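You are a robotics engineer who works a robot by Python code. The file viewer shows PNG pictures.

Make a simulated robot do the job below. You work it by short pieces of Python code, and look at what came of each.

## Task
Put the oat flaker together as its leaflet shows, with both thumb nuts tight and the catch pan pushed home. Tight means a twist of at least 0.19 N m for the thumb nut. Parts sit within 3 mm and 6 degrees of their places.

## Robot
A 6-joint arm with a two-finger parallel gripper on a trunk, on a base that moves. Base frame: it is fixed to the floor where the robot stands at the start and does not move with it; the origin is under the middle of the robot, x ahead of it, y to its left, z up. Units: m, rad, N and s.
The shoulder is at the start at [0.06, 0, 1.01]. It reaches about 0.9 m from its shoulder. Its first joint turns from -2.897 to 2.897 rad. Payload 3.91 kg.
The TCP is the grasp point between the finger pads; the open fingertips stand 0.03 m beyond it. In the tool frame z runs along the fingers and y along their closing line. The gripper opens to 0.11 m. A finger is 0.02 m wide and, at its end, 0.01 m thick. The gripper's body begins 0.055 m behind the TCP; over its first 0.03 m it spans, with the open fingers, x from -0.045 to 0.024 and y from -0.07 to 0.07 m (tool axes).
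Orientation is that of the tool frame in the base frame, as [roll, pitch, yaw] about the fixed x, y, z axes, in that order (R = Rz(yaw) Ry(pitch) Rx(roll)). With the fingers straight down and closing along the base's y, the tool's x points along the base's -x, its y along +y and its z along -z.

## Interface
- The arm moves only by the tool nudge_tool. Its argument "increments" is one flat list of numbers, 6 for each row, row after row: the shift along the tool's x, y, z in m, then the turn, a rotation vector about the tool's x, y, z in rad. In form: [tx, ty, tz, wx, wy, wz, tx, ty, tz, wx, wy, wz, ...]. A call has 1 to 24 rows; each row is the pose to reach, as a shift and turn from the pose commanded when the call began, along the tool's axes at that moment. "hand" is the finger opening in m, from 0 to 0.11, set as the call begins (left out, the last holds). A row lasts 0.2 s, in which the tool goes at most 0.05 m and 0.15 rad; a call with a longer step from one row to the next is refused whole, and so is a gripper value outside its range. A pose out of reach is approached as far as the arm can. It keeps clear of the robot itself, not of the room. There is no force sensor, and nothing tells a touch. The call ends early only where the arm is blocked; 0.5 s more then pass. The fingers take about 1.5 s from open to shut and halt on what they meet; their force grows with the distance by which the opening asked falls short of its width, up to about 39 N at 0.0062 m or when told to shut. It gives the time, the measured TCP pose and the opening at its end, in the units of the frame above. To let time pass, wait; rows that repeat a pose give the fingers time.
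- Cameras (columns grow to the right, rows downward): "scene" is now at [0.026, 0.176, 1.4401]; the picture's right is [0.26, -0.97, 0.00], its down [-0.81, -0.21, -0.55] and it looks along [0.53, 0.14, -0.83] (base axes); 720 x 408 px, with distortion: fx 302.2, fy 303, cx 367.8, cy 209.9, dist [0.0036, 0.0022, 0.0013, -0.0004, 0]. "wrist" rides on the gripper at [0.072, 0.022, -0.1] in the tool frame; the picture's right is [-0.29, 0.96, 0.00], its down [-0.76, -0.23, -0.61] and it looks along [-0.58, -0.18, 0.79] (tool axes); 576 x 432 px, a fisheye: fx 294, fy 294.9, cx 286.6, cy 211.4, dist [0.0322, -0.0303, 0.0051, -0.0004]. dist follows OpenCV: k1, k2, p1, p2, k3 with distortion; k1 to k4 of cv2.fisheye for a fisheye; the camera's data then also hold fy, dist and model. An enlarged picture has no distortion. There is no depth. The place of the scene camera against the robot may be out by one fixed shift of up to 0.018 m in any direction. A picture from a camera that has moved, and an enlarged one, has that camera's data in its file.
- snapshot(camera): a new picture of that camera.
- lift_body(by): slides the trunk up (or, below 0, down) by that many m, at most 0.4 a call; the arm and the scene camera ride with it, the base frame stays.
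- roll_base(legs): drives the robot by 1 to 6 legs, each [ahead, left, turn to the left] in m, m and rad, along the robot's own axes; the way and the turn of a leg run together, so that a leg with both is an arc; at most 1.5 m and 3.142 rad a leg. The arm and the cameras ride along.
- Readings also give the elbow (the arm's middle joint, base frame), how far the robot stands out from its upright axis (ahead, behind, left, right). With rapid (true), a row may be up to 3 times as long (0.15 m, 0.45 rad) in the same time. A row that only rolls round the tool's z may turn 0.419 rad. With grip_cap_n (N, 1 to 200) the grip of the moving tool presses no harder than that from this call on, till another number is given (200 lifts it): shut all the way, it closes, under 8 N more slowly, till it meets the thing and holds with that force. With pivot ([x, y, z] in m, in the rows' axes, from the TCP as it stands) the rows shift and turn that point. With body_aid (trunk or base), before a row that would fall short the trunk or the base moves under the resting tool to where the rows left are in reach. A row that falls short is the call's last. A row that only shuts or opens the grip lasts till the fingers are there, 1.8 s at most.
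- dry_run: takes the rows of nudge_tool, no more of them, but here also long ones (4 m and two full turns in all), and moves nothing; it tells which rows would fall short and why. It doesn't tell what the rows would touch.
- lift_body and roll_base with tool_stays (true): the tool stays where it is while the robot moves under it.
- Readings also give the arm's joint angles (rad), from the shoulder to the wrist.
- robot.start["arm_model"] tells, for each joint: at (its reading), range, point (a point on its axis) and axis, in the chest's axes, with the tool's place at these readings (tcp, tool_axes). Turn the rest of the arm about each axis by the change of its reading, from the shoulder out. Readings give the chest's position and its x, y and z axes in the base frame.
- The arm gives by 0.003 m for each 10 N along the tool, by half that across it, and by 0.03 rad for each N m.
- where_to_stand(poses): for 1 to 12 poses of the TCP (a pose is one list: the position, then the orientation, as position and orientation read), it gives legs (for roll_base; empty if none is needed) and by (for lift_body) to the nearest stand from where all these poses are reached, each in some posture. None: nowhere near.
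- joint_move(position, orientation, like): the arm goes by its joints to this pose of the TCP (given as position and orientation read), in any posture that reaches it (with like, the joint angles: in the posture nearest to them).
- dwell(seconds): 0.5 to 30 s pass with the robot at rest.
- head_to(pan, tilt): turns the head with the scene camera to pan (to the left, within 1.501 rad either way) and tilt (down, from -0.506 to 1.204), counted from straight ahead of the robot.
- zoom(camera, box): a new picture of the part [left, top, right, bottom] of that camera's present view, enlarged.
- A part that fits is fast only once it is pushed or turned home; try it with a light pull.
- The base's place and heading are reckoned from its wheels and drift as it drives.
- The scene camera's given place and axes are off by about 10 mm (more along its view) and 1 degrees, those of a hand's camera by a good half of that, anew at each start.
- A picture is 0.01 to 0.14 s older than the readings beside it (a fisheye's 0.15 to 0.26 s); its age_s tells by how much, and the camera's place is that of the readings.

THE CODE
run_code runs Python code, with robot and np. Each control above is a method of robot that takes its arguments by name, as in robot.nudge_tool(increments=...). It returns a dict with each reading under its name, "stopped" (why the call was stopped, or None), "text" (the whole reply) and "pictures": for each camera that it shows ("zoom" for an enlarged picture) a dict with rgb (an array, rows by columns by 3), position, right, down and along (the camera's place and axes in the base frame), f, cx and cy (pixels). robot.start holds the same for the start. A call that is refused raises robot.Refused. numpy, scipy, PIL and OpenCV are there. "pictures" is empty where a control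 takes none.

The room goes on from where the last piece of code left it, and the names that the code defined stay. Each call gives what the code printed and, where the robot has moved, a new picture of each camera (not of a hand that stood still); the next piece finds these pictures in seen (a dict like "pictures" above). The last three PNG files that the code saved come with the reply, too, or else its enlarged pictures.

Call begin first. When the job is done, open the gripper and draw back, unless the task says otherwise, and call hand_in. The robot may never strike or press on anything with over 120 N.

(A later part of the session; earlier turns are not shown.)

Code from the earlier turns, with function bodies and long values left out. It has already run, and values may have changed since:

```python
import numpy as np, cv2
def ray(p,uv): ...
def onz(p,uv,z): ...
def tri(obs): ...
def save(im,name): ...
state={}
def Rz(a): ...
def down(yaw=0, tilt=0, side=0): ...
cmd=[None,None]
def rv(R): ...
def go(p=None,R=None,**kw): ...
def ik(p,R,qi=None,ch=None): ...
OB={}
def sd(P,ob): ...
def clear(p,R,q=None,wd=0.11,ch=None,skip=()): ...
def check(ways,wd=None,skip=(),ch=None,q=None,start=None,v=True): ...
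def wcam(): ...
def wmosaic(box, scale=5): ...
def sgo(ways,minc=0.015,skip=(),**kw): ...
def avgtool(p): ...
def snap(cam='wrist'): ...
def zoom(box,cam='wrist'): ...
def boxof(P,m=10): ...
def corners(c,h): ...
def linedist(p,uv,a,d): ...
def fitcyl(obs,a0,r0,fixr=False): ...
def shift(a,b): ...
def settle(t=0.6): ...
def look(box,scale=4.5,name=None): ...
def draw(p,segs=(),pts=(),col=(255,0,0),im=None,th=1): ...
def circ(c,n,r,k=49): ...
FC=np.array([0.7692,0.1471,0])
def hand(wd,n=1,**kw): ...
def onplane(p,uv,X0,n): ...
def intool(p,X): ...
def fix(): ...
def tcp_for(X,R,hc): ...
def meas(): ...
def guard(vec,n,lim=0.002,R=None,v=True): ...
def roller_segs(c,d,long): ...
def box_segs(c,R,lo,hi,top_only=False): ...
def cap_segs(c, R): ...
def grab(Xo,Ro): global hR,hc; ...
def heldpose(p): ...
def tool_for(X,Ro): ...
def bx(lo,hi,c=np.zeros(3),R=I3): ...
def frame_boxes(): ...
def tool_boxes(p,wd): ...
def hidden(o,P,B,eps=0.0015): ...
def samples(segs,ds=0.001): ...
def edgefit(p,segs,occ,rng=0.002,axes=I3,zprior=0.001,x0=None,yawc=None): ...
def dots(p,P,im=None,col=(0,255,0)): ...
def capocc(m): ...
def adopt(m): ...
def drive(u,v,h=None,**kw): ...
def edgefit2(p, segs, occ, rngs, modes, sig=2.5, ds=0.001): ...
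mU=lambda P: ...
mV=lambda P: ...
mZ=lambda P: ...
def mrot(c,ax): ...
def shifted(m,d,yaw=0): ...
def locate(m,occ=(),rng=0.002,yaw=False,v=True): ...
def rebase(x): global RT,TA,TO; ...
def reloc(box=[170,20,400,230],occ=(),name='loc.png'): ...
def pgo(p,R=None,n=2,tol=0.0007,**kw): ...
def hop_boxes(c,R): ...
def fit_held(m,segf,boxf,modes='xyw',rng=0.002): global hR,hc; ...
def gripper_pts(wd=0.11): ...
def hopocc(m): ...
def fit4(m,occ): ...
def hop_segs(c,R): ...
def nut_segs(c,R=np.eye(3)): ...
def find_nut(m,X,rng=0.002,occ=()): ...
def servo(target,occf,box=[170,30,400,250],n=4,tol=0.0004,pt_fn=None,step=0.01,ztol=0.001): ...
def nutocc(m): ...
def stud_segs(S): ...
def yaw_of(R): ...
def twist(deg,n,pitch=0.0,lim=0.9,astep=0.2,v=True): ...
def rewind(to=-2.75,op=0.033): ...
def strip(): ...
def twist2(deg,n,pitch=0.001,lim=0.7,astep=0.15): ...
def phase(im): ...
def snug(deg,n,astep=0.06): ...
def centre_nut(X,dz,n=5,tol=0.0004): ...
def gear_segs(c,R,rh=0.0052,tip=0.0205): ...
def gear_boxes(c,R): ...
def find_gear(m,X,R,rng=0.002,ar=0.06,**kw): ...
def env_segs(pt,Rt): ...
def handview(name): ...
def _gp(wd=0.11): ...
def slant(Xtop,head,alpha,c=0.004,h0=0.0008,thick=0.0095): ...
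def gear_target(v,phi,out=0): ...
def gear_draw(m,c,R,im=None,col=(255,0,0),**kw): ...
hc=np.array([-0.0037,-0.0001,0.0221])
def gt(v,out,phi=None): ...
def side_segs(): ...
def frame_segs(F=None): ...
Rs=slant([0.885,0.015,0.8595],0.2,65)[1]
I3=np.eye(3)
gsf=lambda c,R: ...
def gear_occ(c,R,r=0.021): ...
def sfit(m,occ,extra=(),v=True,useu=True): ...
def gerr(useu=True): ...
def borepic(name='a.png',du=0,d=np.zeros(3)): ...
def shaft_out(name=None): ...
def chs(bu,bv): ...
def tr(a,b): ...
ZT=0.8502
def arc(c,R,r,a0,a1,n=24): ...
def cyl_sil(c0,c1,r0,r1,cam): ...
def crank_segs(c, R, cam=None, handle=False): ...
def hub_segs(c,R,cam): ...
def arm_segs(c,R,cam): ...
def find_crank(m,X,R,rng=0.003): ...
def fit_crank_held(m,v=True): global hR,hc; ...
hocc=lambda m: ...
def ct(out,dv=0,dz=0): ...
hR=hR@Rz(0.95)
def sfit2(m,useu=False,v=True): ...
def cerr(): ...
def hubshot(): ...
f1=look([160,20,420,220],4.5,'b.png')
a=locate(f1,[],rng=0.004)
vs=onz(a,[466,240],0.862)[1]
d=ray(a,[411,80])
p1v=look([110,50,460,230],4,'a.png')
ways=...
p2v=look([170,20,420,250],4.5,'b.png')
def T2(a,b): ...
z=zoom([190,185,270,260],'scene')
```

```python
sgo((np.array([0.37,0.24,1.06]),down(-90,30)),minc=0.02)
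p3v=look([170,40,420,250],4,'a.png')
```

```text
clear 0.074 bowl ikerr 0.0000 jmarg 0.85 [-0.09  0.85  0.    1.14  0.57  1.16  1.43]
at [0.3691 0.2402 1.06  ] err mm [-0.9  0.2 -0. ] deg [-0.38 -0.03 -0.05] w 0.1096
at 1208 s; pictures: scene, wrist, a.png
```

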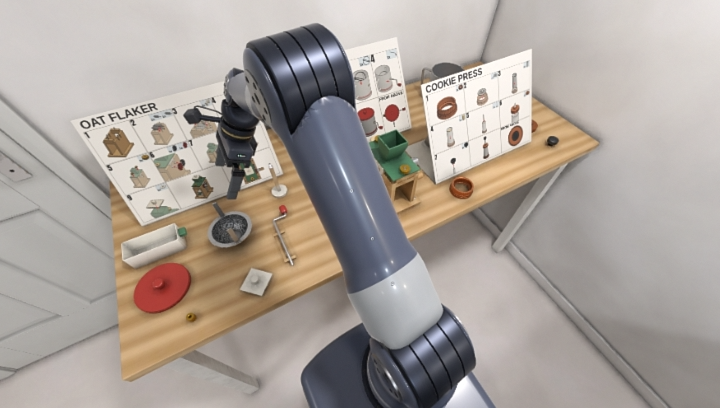

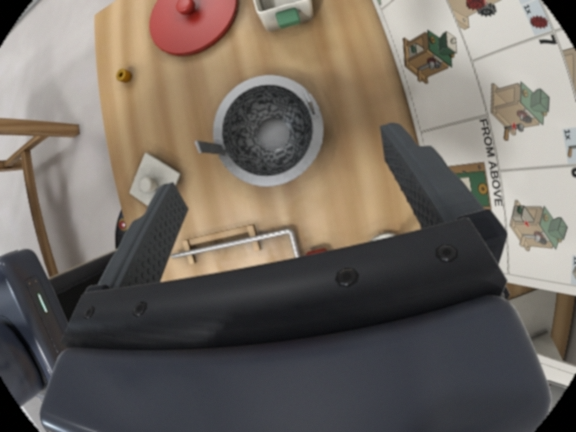

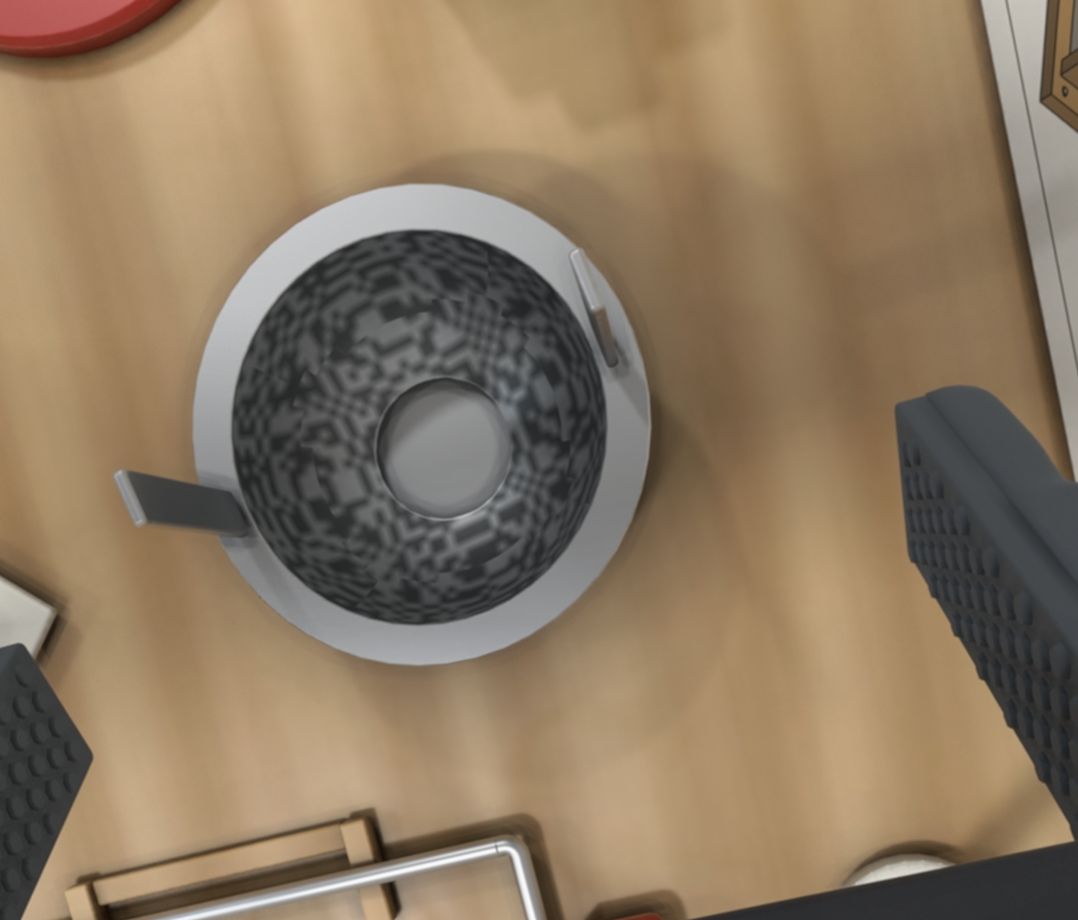

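```python
tb=tri([(p1v,[445,712]),(p3v,[585,278])]);tf=tri([(p1v,[113,314]),(p3v,[130,497])]);bb=tri([(p1v,[497,572]),(p3v,[606,338])]);print(tb,tf,bb)
zr=bb[0][2];print([np.round(onz(p3v,p,zr),4) for p in([425,184],[420,665],[193,425],[650,410])])
BC=(onz(p3v,[425,184],zr)+onz(p3v,[420,665],zr))/2;print(BC)
OB['bowl']=(np.array([BC[0],BC[1],(zr+ZT)/2]),np.array([0.056,0.056,(zr-ZT)/2+0.002]),I3)
for k,t_ in(('tabB',tb[0]),('tabF',tf[0])): OB[k]=(np.array([t_[0],t_[1],(t_[2]+zr)/2]),np.array([0.008,0.004,(t_[2]-zr)/2+0.002]),I3)
OB['redlid']=(np.array([0.115,0.153,0.856]),np.array([0.064,0.064,0.006]),I3)
print('redlid',onz(p2v,[120,638],0.88),onz(p2v,[424,640],0.857),onz(p2v,[150,355],0.857))
PK=dict(L=0.129,W=0.057,H=0.0485,hl=0.018,hw=0.024,hz=0.038)
PAN=(np.array([0.1838,0.2672,ZT]),Rz(180))   # origin: bottom centre of handle-end wall, x toward far end
def pan_grip(P,R,alpha,s=0.033,h=0.006):
    Rt=R@Rz(-90)@down(180,alpha)
    corner=P+R@[s-0.01*np.cos(np.radians(alpha)),0,h]
    return corner-Rt@[-0.01,0,0.03],Rt
for al in(30,35,40,45):
    g=pan_grip(*PAN,al);q,e=ik(*g)
    print(al,g[0],np.round(q,2),round(e,4),clear(*g,q,0.075,skip=('table',)),clear(*g,q,0.075,skip=('table','redlid')))
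    for ve in(-0.12,-0.125,-0.13):
        g=pan_grip(FC+[0,ve,0.863],Rz(90),al);q,e=ik(*g,[1.26,1.16,0,1.72,1.76,1.07,0.28]);print('   ',ve,np.round(q,2),clear(*g,q,0.068,skip=('table','fbase')))
```

```text
(array([0.3006, 0.2644, 0.9505]), [array([-0.8, -0.5]), array([ 0.7, -1. ])]) (array([0.3154, 0.165 , 0.9499]), [array([0.8, 0.4]), array([-0.4,  0.5])]) (array([0.3004, 0.2642, 0.8903]), [array([2.9, 2. ]), array([-2.5,  3.3])])
[array([0.2539, 0.2321, 0.8903]), array([0.3636, 0.2013, 0.8903]), array([0.2914, 0.1603, 0.8903]), array([0.3187, 0.2711, 0.8903])]
[0.3088 0.2167 0.8903]
redlid [0.116  0.1549 0.88  ] [0.13   0.2144 0.857 ] [0.0535 0.1701 0.857 ]
30 [0.1658 0.2672 0.8872] [-0.42  1.35  0.    0.72  0.6   0.94  1.67] 0.0 (np.float64(0.0022000000000000075), 'redlid') (np.float64(0.02792464835112909), 'bowl')
    -0.12 [0.78 0.85 0.   1.92 1.65 0.36 0.79] (np.float64(0.0031207702687262133), 'nutF')
    -0.125 [0.79 0.85 0.   1.94 1.67 0.36 0.76] (np.float64(0.005920784574491439), 'nutF')
    -0.13 [0.8  0.85 0.   1.95 1.68 0.37 0.74] (np.float64(0.009274387661730478), 'nutF')
35 [0.168  0.2672 0.8865] [-0.39  1.35  0.    0.75  0.73  0.92  1.55] 0.0 (np.float64(0.0022000000000000075), 'redlid') (np.float64(0.020203587706377275), 'tabB')
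    -0.12 [0.81 0.88 0.   1.96 1.88 0.45 0.53] (np.float64(0.00430847955711007), 'frame')
    -0.125 [0.82 0.87 0.   1.97 1.88 0.45 0.51] (np.float64(0.009308479557110075), 'frame')
    -0.13 [0.83 0.87 0.   1.98 1.89 0.46 0.5 ] (np.float64(0.01430847955711008), 'frame')
40 [0.1701 0.2672 0.8856] [-0.37  1.35  0.    0.78  0.85  0.92  1.44] 0.0 (np.float64(0.0022000000000000075), 'redlid') (np.float64(0.008456771881564384), 'tabB')
    -0.12 [0.85 0.91 0.   1.98 2.01 0.56 0.36] (np.float64(0.0048395555688102165), 'frame')
    -0.125 [0.86 0.91 0.   1.99 2.01 0.56 0.35] (np.float64(0.009839555568810221), 'frame')
    -0.13 [0.87 0.9  0.   2.   2.01 0.57 0.33] (np.float64(0.014839555568810212), 'frame')
45 [0.172  0.2672 0.8845] [-0.35  1.37  0.    0.8   0.98  0.93  1.32] 0.0 (np.float64(-0.004256682093942768), 'tabB') (np.float64(-0.004256682093942768), 'tabB')
    -0.12 [0.88 0.95 0.   2.   2.09 0.68 0.24] (np.float64(0.005428932188134519), 'frame')
    -0.125 [0.9  0.95 0.   2.01 2.08 0.68 0.23] (np.float64(0.010428932188134524), 'frame')
    -0.13 [0.91 0.94 0.   2.02 2.08 0.69 0.22] (np.float64(0.015428932188134528), 'frame')
at 1208 s; pictures: none, as the robot has not moved
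```

```python
def pan_segs(P,R,inner=True,handle=True):
    L,W,H=PK['L'],PK['W'],PK['H'];T=lambda *p:P+R@np.array(p);r=0.005;S=[]
    for t in([0,0.002] if inner else [0]):
        S+=[np.array([T(r,s*(W/2-t),H),T(L-r,s*(W/2-t),H)]) for s in(1,-1)]+[np.array([T(x,-W/2+r,H),T(x,W/2-r,H)]) for x in(t,L-t)]
    if handle:
        w=PK['hw']/2;hl=PK['hl'];hz=PK['hz']
        S+=[np.array([T(-0.002,s*w,hz),T(-hl+0.002,s*w,hz)]) for s in(1,-1)]+[np.array([T(-hl,-w+0.002,hz),T(-hl,w-0.002,hz)])]
    return S
def find_pan(m,P,R,rng=0.003,z=False):
    md=[mU,mV,mrot(P+R@[0.05,0,0],[0,0,1.])]+([mZ] if z else []);rn=[(rng,0.0005)]*2+[(0.02,0.005)]+([(0.002,0.001)] if z else [])
    x,s_,bg,Q=edgefit2(m,pan_segs(P,R,handle=False),tool_boxes(m,state['gripper_width']),rn,md,sig=2)
    c=P+R@[0.05,0,0];Rn=Rz(np.degrees(x[2]))@R;Pn=c+[x[0],x[1],x[3] if z else 0]-Rn@[0.05,0,0]
    print('pan fit',np.round(x*1000,2),'%.2f/%.2f'%(s_,bg),Pn,np.degrees(np.arctan2(Rn[1,0],Rn[0,0])));return Pn,Rn
AL=35
g=pan_grip(*PAN,AL)
hand(0.072)
sgo([(np.array([0.22,0.26,1.05]),g[1]),(g[0]+[0,0,0.065],g[1])],minc=0.015)
fix()
PB=[170,5,390,260]
m=look(PB,4);PAN=find_pan(m,*PAN)
save(draw(m,pan_segs(*PAN),col=(255,0,0)),'a.png')
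```

```text
width 0.0716
clear 0.056 tabB ikerr 0.0000 jmarg 0.75 [-0.39  1.23  0.    0.79  0.69  0.98  1.62]
at [0.1677 0.2673 0.9515] err mm [-0.3  0.1 -0. ] deg [-0.26 -0.16  0.14] w 0.0716
pan fit [-0.58  0.78 -3.08] 2.23/1.14 [0.1832 0.2678 0.8502] 179.82326880473832
at 1213 s; pictures: scene, wrist, a.png
```

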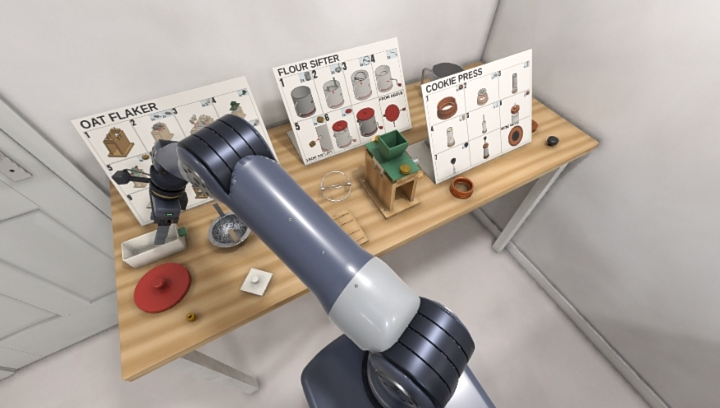

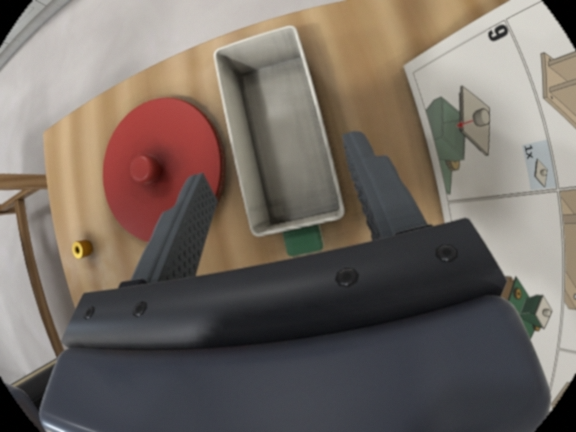

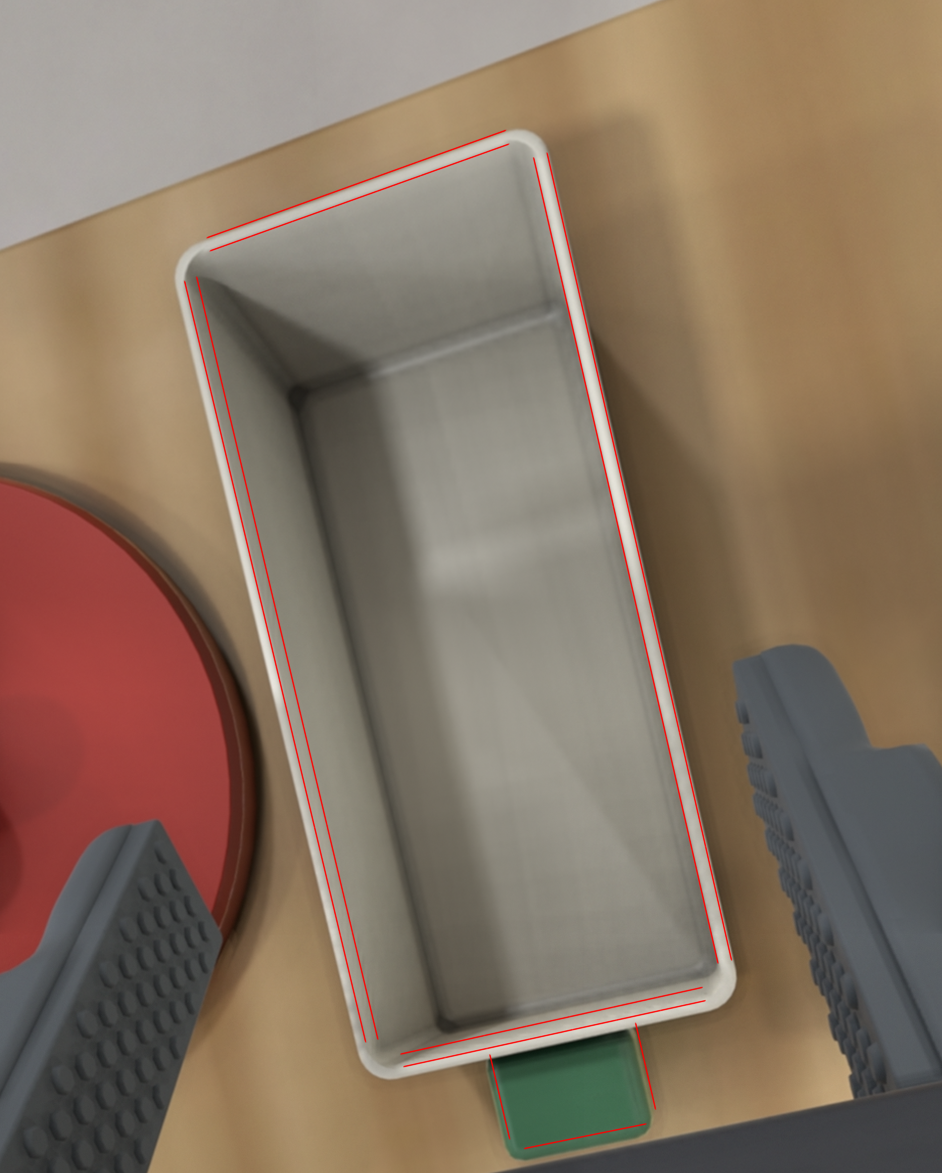

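```python
PK.update(W=0.0582,L=0.1304)
PAN=(PAN[0]+[0.0014,-0.0006,0],PAN[1]);PAN=find_pan(m,*PAN)
g=pan_grip(*PAN,AL)
sgo([(g[0]+[0,0,0.03],g[1])],minc=0.012,step=0.01)
sgo([(g[0],g[1])],minc=0.012,step=0.008,skip=('table','redlid'))
PB=[140,2,400,260]
m=look(PB,3.5);PAN=find_pan(m,*PAN);pt,Rt=m['tool'];print((PAN[0]-pt)@Rt,np.degrees(rv(pan_grip(*PAN,AL)[1]@Rt.T)))
save(draw(m,pan_segs(*PAN),col=(255,0,0)),'a.png')
```

```text
pan fit [ 0.19 -0.14  2.26] 2.38/1.15 [0.1848 0.2672 0.8502] 179.95269814493778
clear 0.025 redlid ikerr 0.0000 jmarg 0.75 [-0.39  1.29  0.    0.78  0.71  0.94  1.58]
at [0.168  0.2668 0.9168] err mm [-1.  -0.4  0.3] deg [-0.17 -0.11  0.01] w 0.0716
clear 0.019 tabB ikerr 0.0000 jmarg 0.72 [-0.39  1.34  0.    0.76  0.73  0.92  1.55]
at [0.168  0.2658 0.883 ] err mm [-1.  -1.4 -3.5] deg [-0.17 -0.11  0.01] w 0.0716
pan fit [ 2.84 -0.75 -0.19] 2.43/1.09 [0.1876 0.2664 0.8502] 179.94160352913536
[-0.0348 -0.      0.017 ] [ 0.1452  0.1036 -0.1272]
at 1216 s; pictures: scene, wrist, a.png
```

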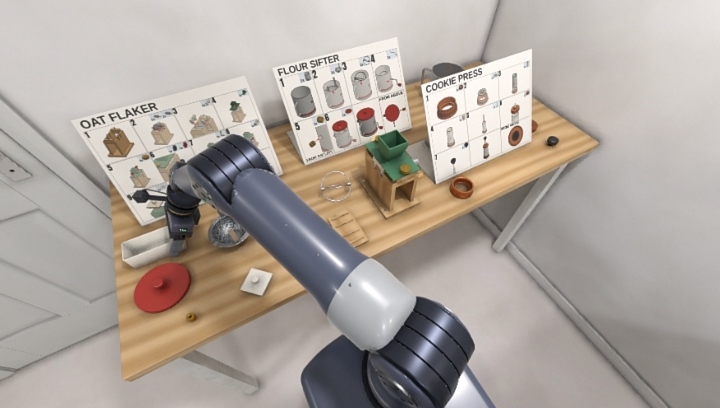

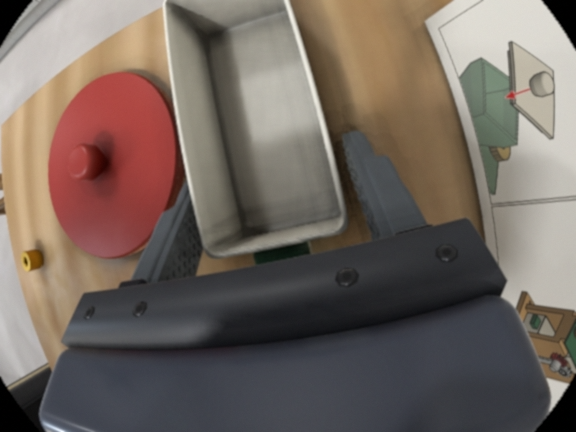

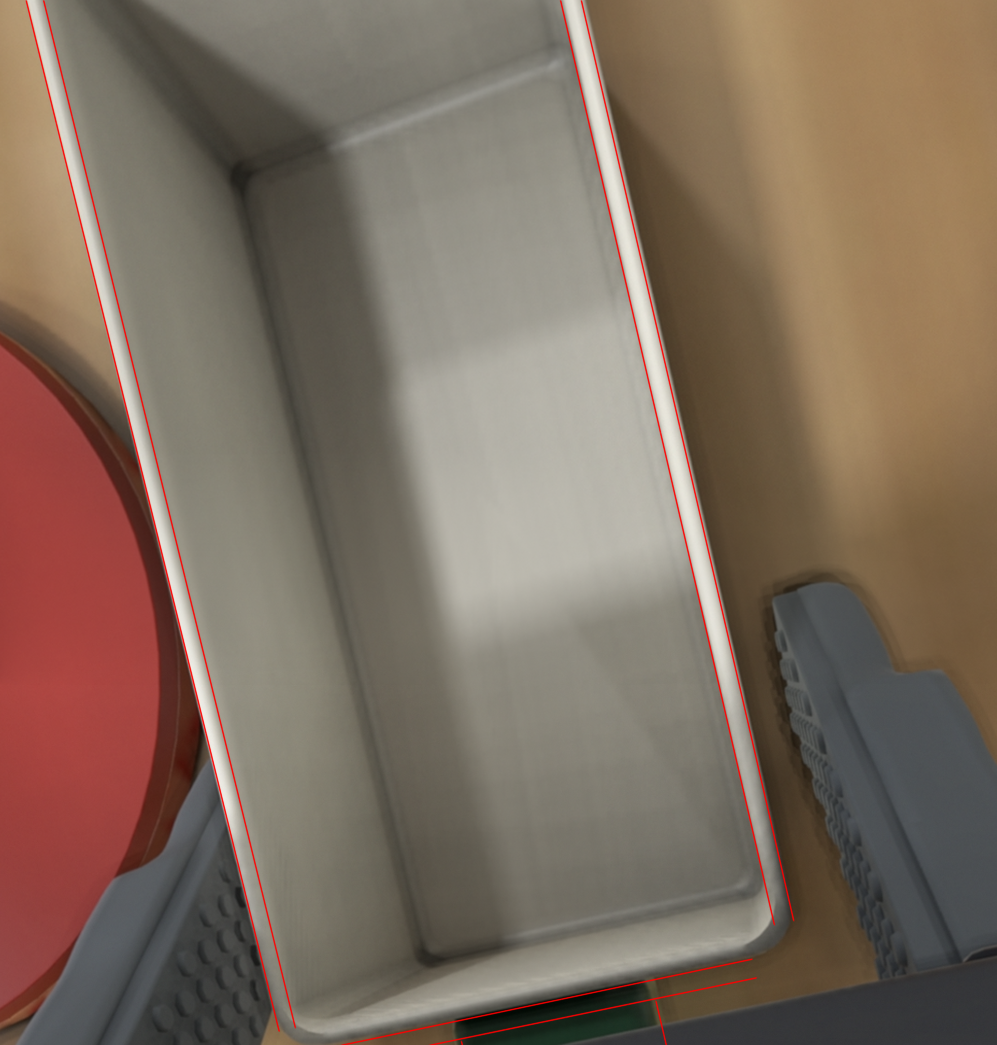

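```python
go(cmd[0]+[0,0,0.0025],step=0.004)
PAN=(PAN[0]+[-0.002,0,0],PAN[1])
m=look(PB,3.5);PAN=find_pan(m,*PAN,rng=0.001)
hand(0.0,grip_cap_n=200)
m=look(PB,3.5);PAN=find_pan(m,*PAN,rng=0.001)
grab(*PAN)
go(cmd[0]+[-0.003,0,0.03],step=0.01)
m=look(PB,3.5)
save(draw(m,pan_segs(*heldpose(m)),col=(255,0,0)),'a.png');print(state['gripper_width'])
```

```text
at [0.1688 0.2668 0.8879] err mm [-0.2 -0.4 -1.1] deg [-0.17 -0.11  0.18] w 0.0716
pan fit [-0.81  0.36 -6.  ] 2.09/1.37 [0.1848 0.2665 0.8502] 179.5976765996361
width 0.058
pan fit [-0.88  0.96  3.47] 2.28/1.38 [0.184  0.2676 0.8502] 179.79663698080893
held at [-0.0336 -0.      0.0214] [[ 0.8172  0.0017  0.5764]
 [ 0.0037 -1.     -0.0024]
 [ 0.5764  0.0041 -0.8172]]
at [0.1654 0.2669 0.9175] err mm [-0.5 -0.8  0.4] deg [-0.08 -0.19  0.04] w 0.058
0.058
at 1221 s; pictures: scene, wrist, a.png
```

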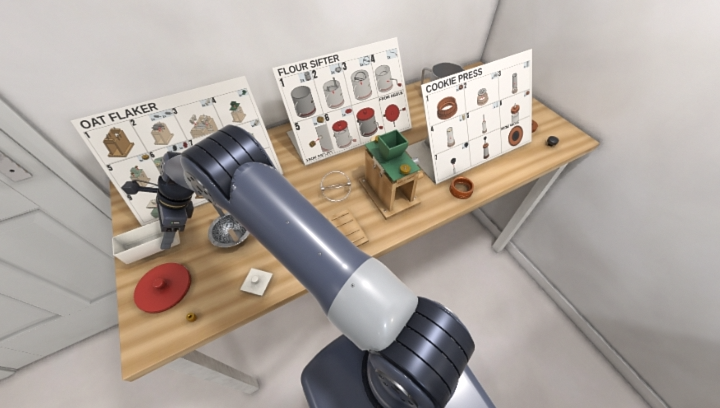

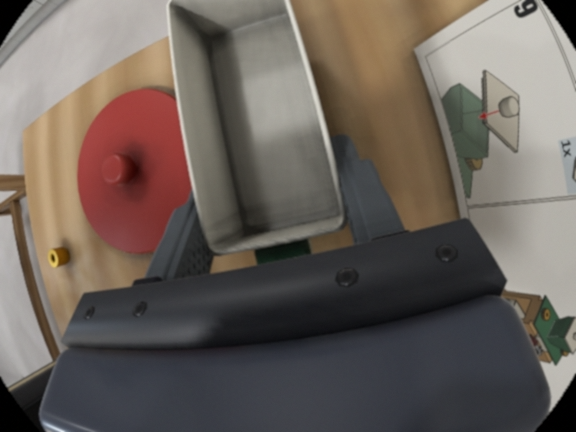

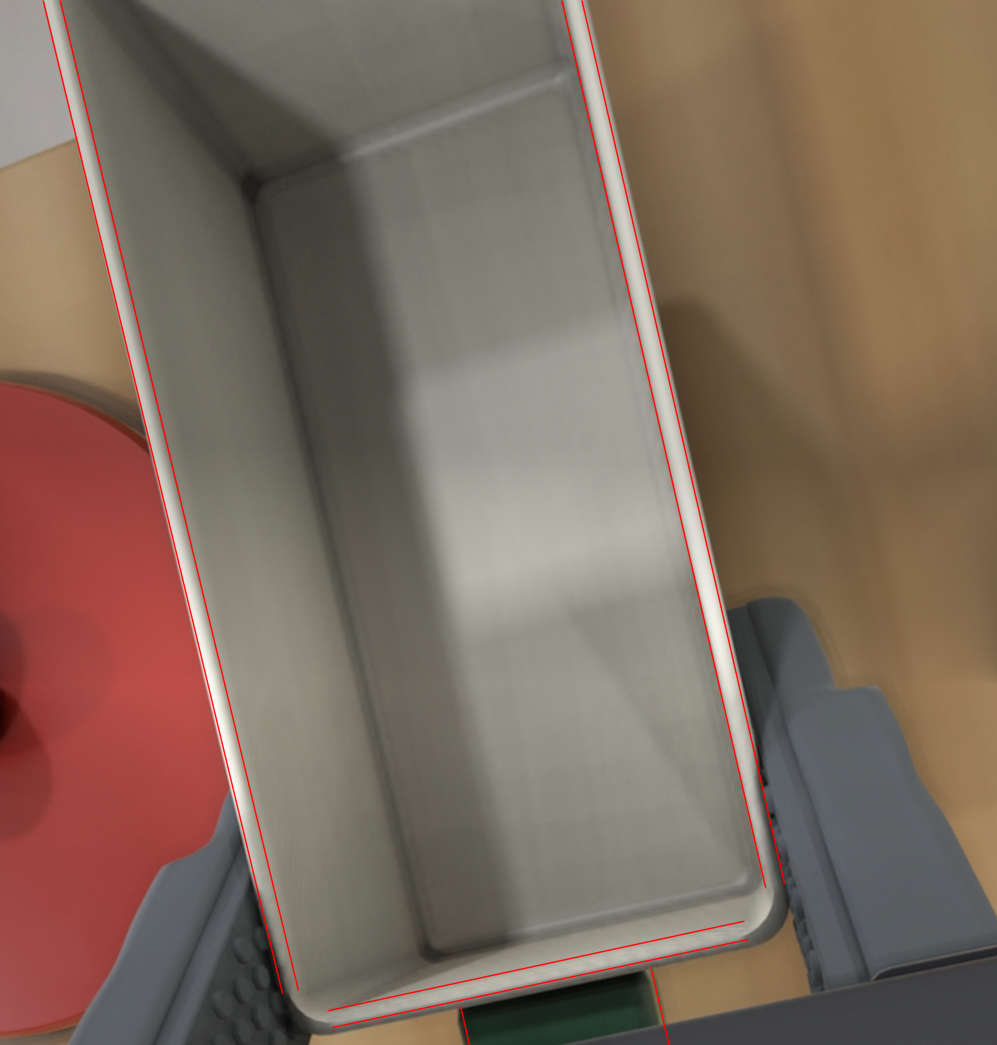

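```python
ca_,sa_=hR[0,0],hR[2,0];n_=np.hypot(ca_,sa_);ca_/=n_;sa_/=n_
hR=np.array([[ca_,0,sa_],[0,-1,0],[sa_,0,-ca_]]);hc[1]=0
PK['W']=0.0584
pts=np.array([[x,y,z,0] for x in np.linspace(0,PK['L'],8) for y in(-0.029,0.029) for z in(0,0.0485)]+[[-0.018,0,0.026,0]])
HELDP=np.c_[pts[:,:3]@hR.T+hc,pts[:,3]]
def pt_(ve,du=0,z=0.866,yaw=0): return tool_for(FC+[du,ve,z],Rz(90+yaw))
pI,RI=pt_(-0.0745-PK['L']-0.02)
Rp=cmd[1].copy()
ways=[(np.array([0.165,0.262,1.03]),Rp),(np.array([0.22,0.12,1.06]),Rp),(np.array([0.36,0.0,1.06]),Rz(-60)@Rp),(np.array([0.55,-0.06,1.06]),RI),(np.array([pI[0],pI[1],1.0]),RI),(pI+[0,0,0.02],RI)]
for i in range(1,7): check(ways[:i])
```

```text
clear 0.051 redlid ikerr 0.0000 jmarg 0.75 [-0.4   1.09  0.    0.8   0.65  1.08  1.71]
clear 0.051 redlid ikerr 0.0000 jmarg 0.75 [-0.41  0.68  0.    1.49  0.77  0.86  1.51]
clear 0.051 redlid ikerr 0.0000 jmarg 0.12 [-0.48  0.18  0.    2.25  0.24  0.09  2.88]
clear 0.051 redlid ikerr 0.0015 jmarg 0.00 [ 0.18 -0.12  0.    2.53  0.67  0.16  2.34]
clear 0.015 nutF ikerr 0.0015 jmarg 0.00 [1.1  0.47 0.   2.18 1.28 0.56 0.91]
clear 0.015 nutF ikerr 0.0015 jmarg 0.00 [1.1  0.76 0.   2.17 1.73 0.55 0.38]
at 1221 s; pictures: none, as the robot has not moved
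```

```python
ways=[(np.array([0.165,0.262,1.03]),Rp),(np.array([0.25,0.12,1.06]),Rp),(np.array([0.55,-0.0,1.06]),Rp),(np.array([0.70,-0.05,1.04]),Rz(-25)@Rp),(np.array([pI[0],pI[1],0.98]),Rz(-60)@Rp),(pI+[0,0,0.04],RI),(pI+[0,0,0.004],RI)]
for i in range(1,8): check(ways[:i])
```

```text
clear 0.051 redlid ikerr 0.0000 jmarg 0.75 [-0.4   1.09  0.    0.8   0.65  1.08  1.71]
clear 0.051 redlid ikerr 0.0000 jmarg 0.75 [-0.35  0.66  0.    1.53  0.78  0.88  1.44]
clear 0.051 redlid ikerr 0.0000 jmarg 0.72 [0.44 0.41 0.   1.93 0.61 1.16 0.79]
clear 0.051 redlid ikerr 0.0000 jmarg 0.70 [0.94 0.48 0.   1.92 0.59 1.14 0.71]
clear 0.019 plate ikerr 0.0000 jmarg 0.66 [1.14 0.62 0.   1.99 0.9  0.82 0.76]
clear 0.016 frame ikerr 0.0000 jmarg 0.48 [1.1  0.68 0.   2.18 1.62 0.54 0.51]
clear 0.011 fbase ikerr 0.0000 jmarg 0.48 [1.1  0.82 0.   2.16 1.81 0.56 0.29]
at 1221 s; pictures: none, as the robot has not moved
```

```python
ways=[(np.array([0.165,0.262,1.03]),Rp),(np.array([0.25,0.12,1.06]),Rp),(np.array([0.55,-0.0,1.06]),Rp),(np.array([0.70,-0.06,1.04]),Rz(-25)@Rp),(np.array([pI[0],pI[1]-0.015,0.97]),Rz(-60)@Rp),(pI+[0,-0.005,0.04],RI),(pI+[0,0,0.004],RI)]
sgo(ways[:3],minc=0.02,step=0.03)
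sgo(ways[3:],minc=0.009,step=0.025,astep=0.09)
fix()
m=look([120,2,420,260],3.5)
im=draw(m,pan_segs(*heldpose(m)),col=(255,0,0));im=draw(m,frame_segs(),col=(0,255,0),im=im);save(im,'a.png')
print(heldpose(m)[0]-FC,np.degrees(rv(heldpose(m)[1]@Rz(-90))))
```

```text
clear 0.051 redlid ikerr 0.0000 jmarg 0.72 [0.44 0.41 0.   1.93 0.61 1.16 0.79]
at [ 0.5477 -0.0026  1.0615] err mm [-2.3 -2.6  1.5] deg [-0.08 -0.13  0.1 ] w 0.058
clear 0.011 fbase ikerr 0.0000 jmarg 0.47 [1.1  0.82 0.   2.16 1.82 0.55 0.28]
at [ 0.7685 -0.0643  0.9074] err mm [-0.7 -1.6  0.5] deg [ 0.21 -0.21 -0.09] w 0.058
[-0.0003 -0.2267  0.8704] [ 0.2065 -0.2128 -0.0162]
at 1232 s; pictures: scene, wrist, a.png
```

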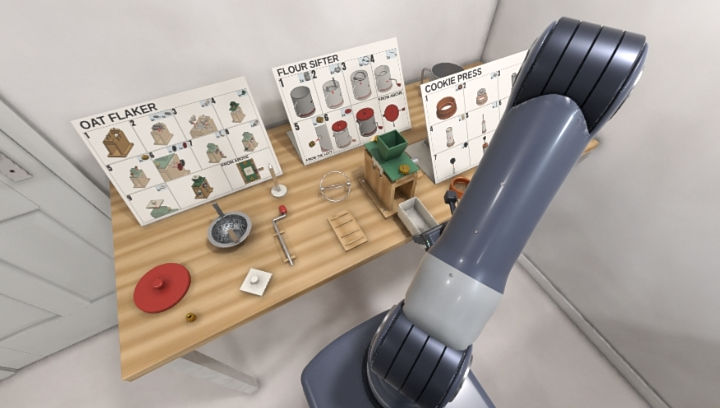

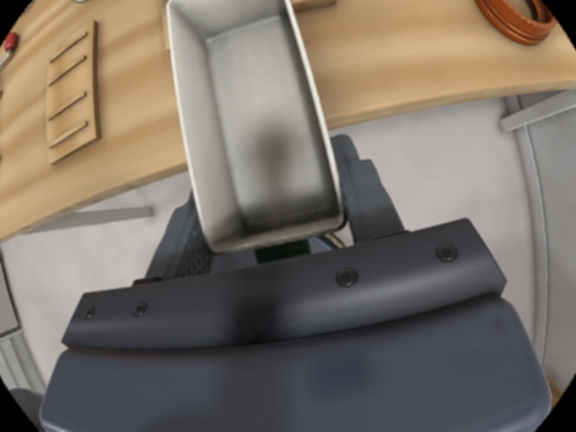

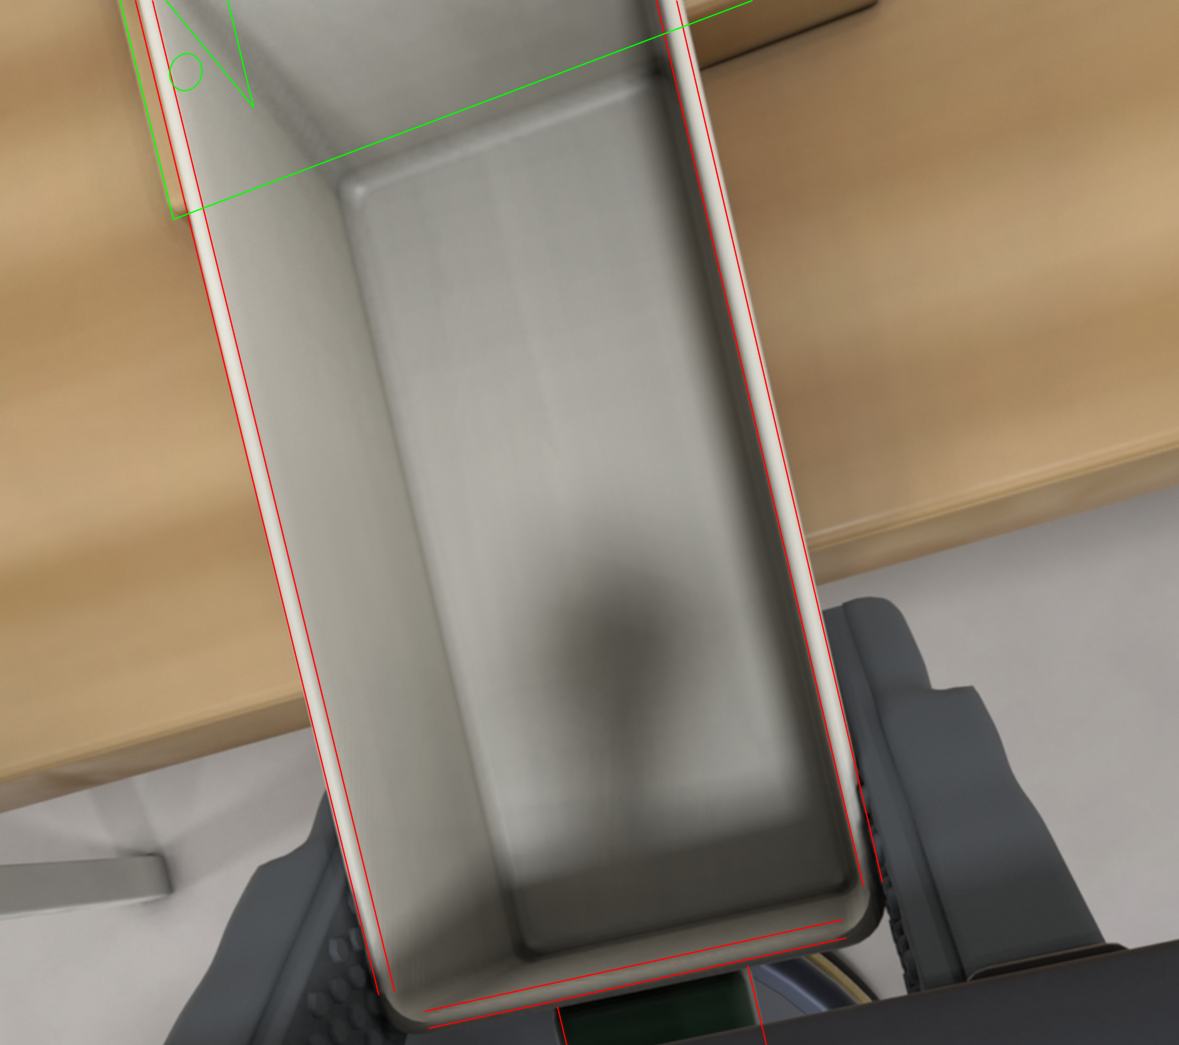

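```python
p_,R_=pt_(-0.0745-PK['L']-0.003,z=0.867)
go(p_,R_,step=0.008)
m=look([130,2,380,130],5)
im=draw(m,pan_segs(*heldpose(m)),col=(255,0,0));im=draw(m,frame_segs(),col=(0,255,0),im=im);save(np.vstack([m['rgb'],im]),'a.png')
print(heldpose(m)[0]-FC,np.degrees(rv(heldpose(m)[1]@Rz(-90))))
z=zoom([365,170,455,240],'scene');save(cv2.resize(z['rgb'],None,fx=2,fy=2,interpolation=cv2.INTER_CUBIC),'b.png')
```

```text
at [ 0.7681 -0.0443  0.9039] err mm [-1.1  1.4  0. ] deg [-0.36  0.12 -0.03] w 0.058
[-0.     -0.2077  0.8675] [-0.2956  0.1559  0.0183]
at 1234 s; pictures: scene, wrist, a.png, b.png
```

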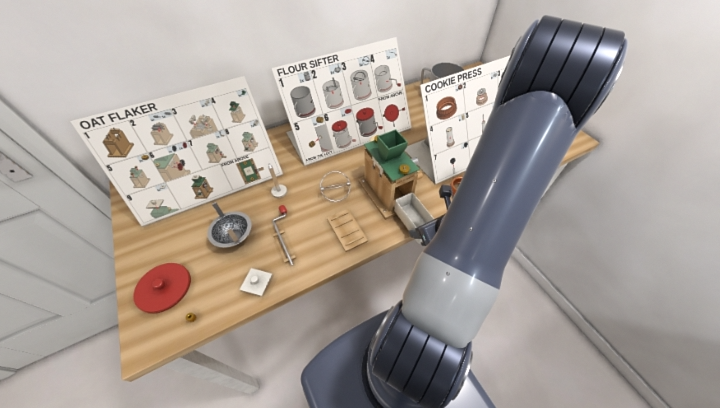

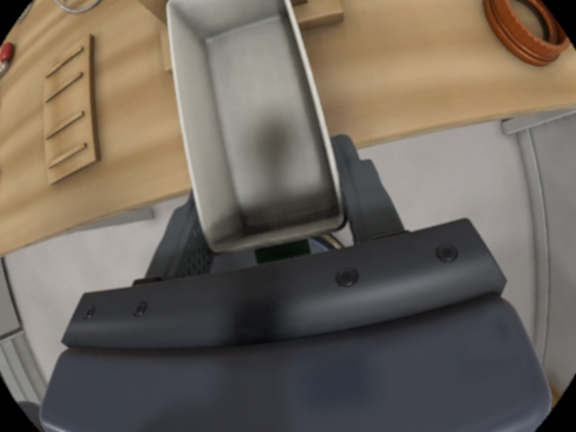

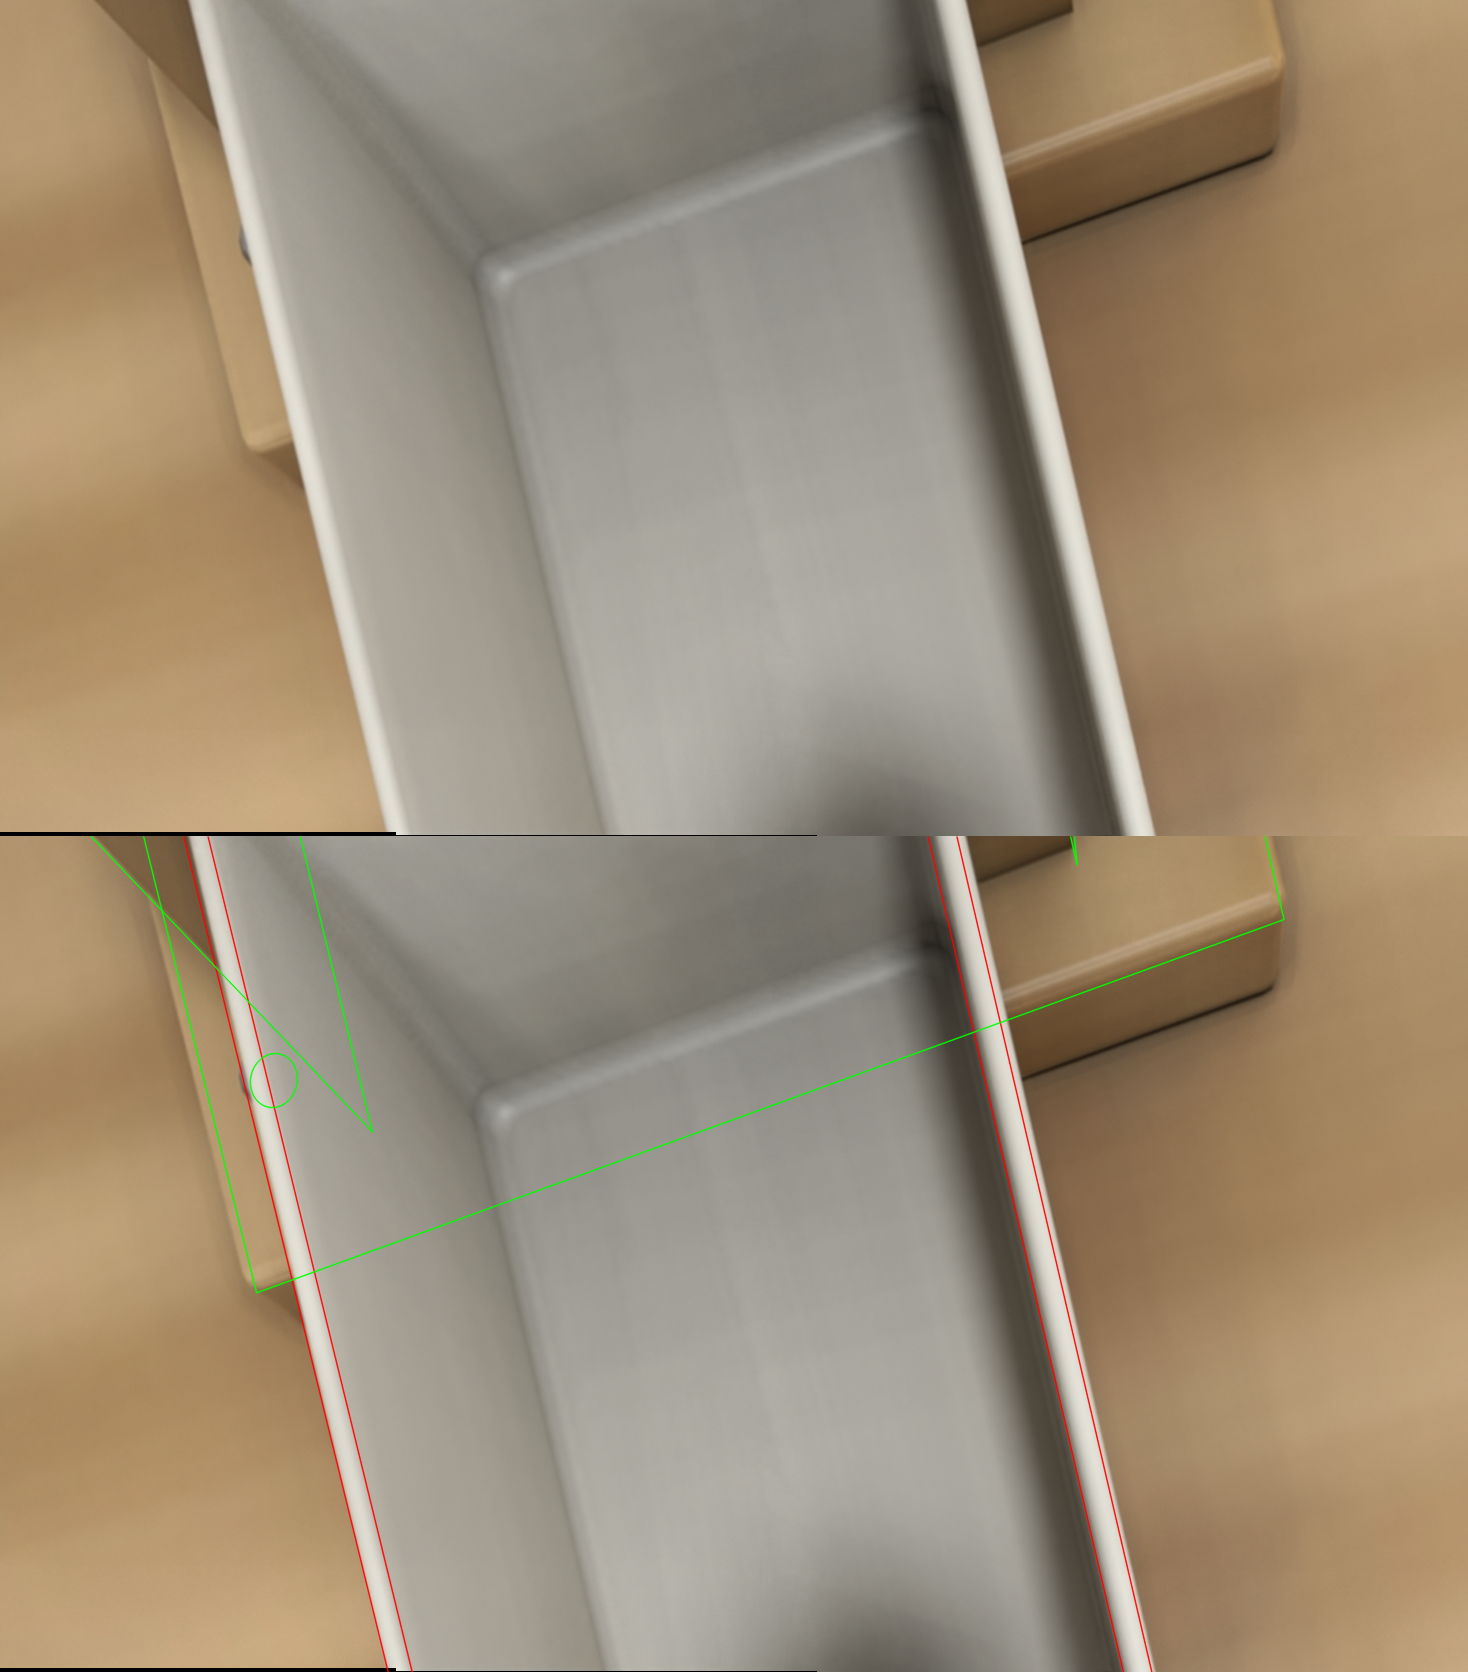

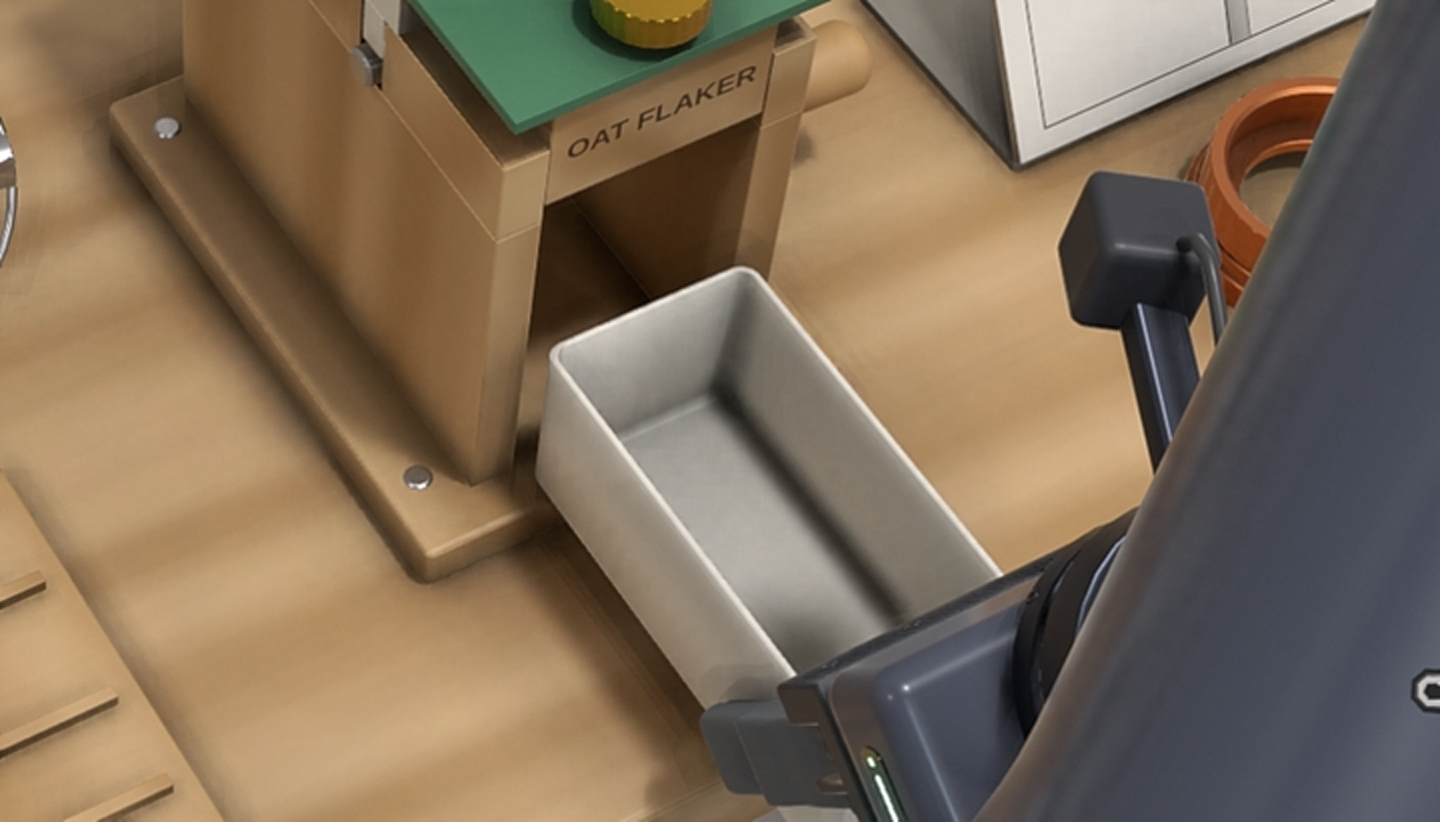

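```python
def panpic(box=[130,2,380,130]):
    m=look(box,4.5);c,R=heldpose(m)
    im=draw(m,pan_segs(c,R),col=(255,0,0));im=draw(m,frame_segs(),col=(0,255,0),im=im);save(im,'a.png')
    print(c-FC,'nose',c+R@[PK['L'],0,0]-FC,np.degrees(rv(R@Rz(-90))))
    z=zoom([365,170,455,240],'scene');save(cv2.resize(z['rgb'],None,fx=1.5,fy=1.5,interpolation=cv2.INTER_CUBIC),'b.png');return m
go(cmd[0]+[-0.0006,0.001,0],step=0.004)
ok=guard([0,0.016,0],8,lim=0.0022)
m=panpic()
```

```text
at [ 0.769  -0.0437  0.9043] err mm [0.4 1.  0.4] deg [-0.48  0.17  0.01] w 0.058
1 [ 0.7692 -0.0424  0.9037] err [ 0.6  0.3 -0.1] [-0.31  0.15  0.11] 0.058
2 [ 0.7697 -0.0401  0.9044] err [1.1 0.6 0.5] [-0.35  0.11  0.04] 0.058
3 [ 0.7694 -0.0378  0.9044] err [0.8 0.9 0.6] [-0.3   0.12  0.07] 0.058
4 [ 0.7694 -0.0367  0.9041] err [0.8 0.  0.2] [-0.31  0.07  0.08] 0.058
5 [ 0.7694 -0.0339  0.9044] err [0.8 0.8 0.5] [-0.3   0.11  0.02] 0.058
6 [ 0.7697 -0.0329  0.905 ] err [ 1.1 -0.2  1.1] [-0.31  0.17  0.09] 0.058
7 [ 0.7687 -0.0298  0.9036] err [ 0.1  0.9 -0.3] [-0.29  0.11  0.02] 0.058
8 [ 0.7693 -0.028   0.9046] err [0.7 0.7 0.8] [-0.31  0.13  0.09] 0.058
[ 0.0001 -0.1905  0.8678] nose [-0.0002 -0.0601  0.8671] [-0.3128  0.1569  0.106 ]
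at 1243 s; pictures: scene, wrist, a.png, b.png
```

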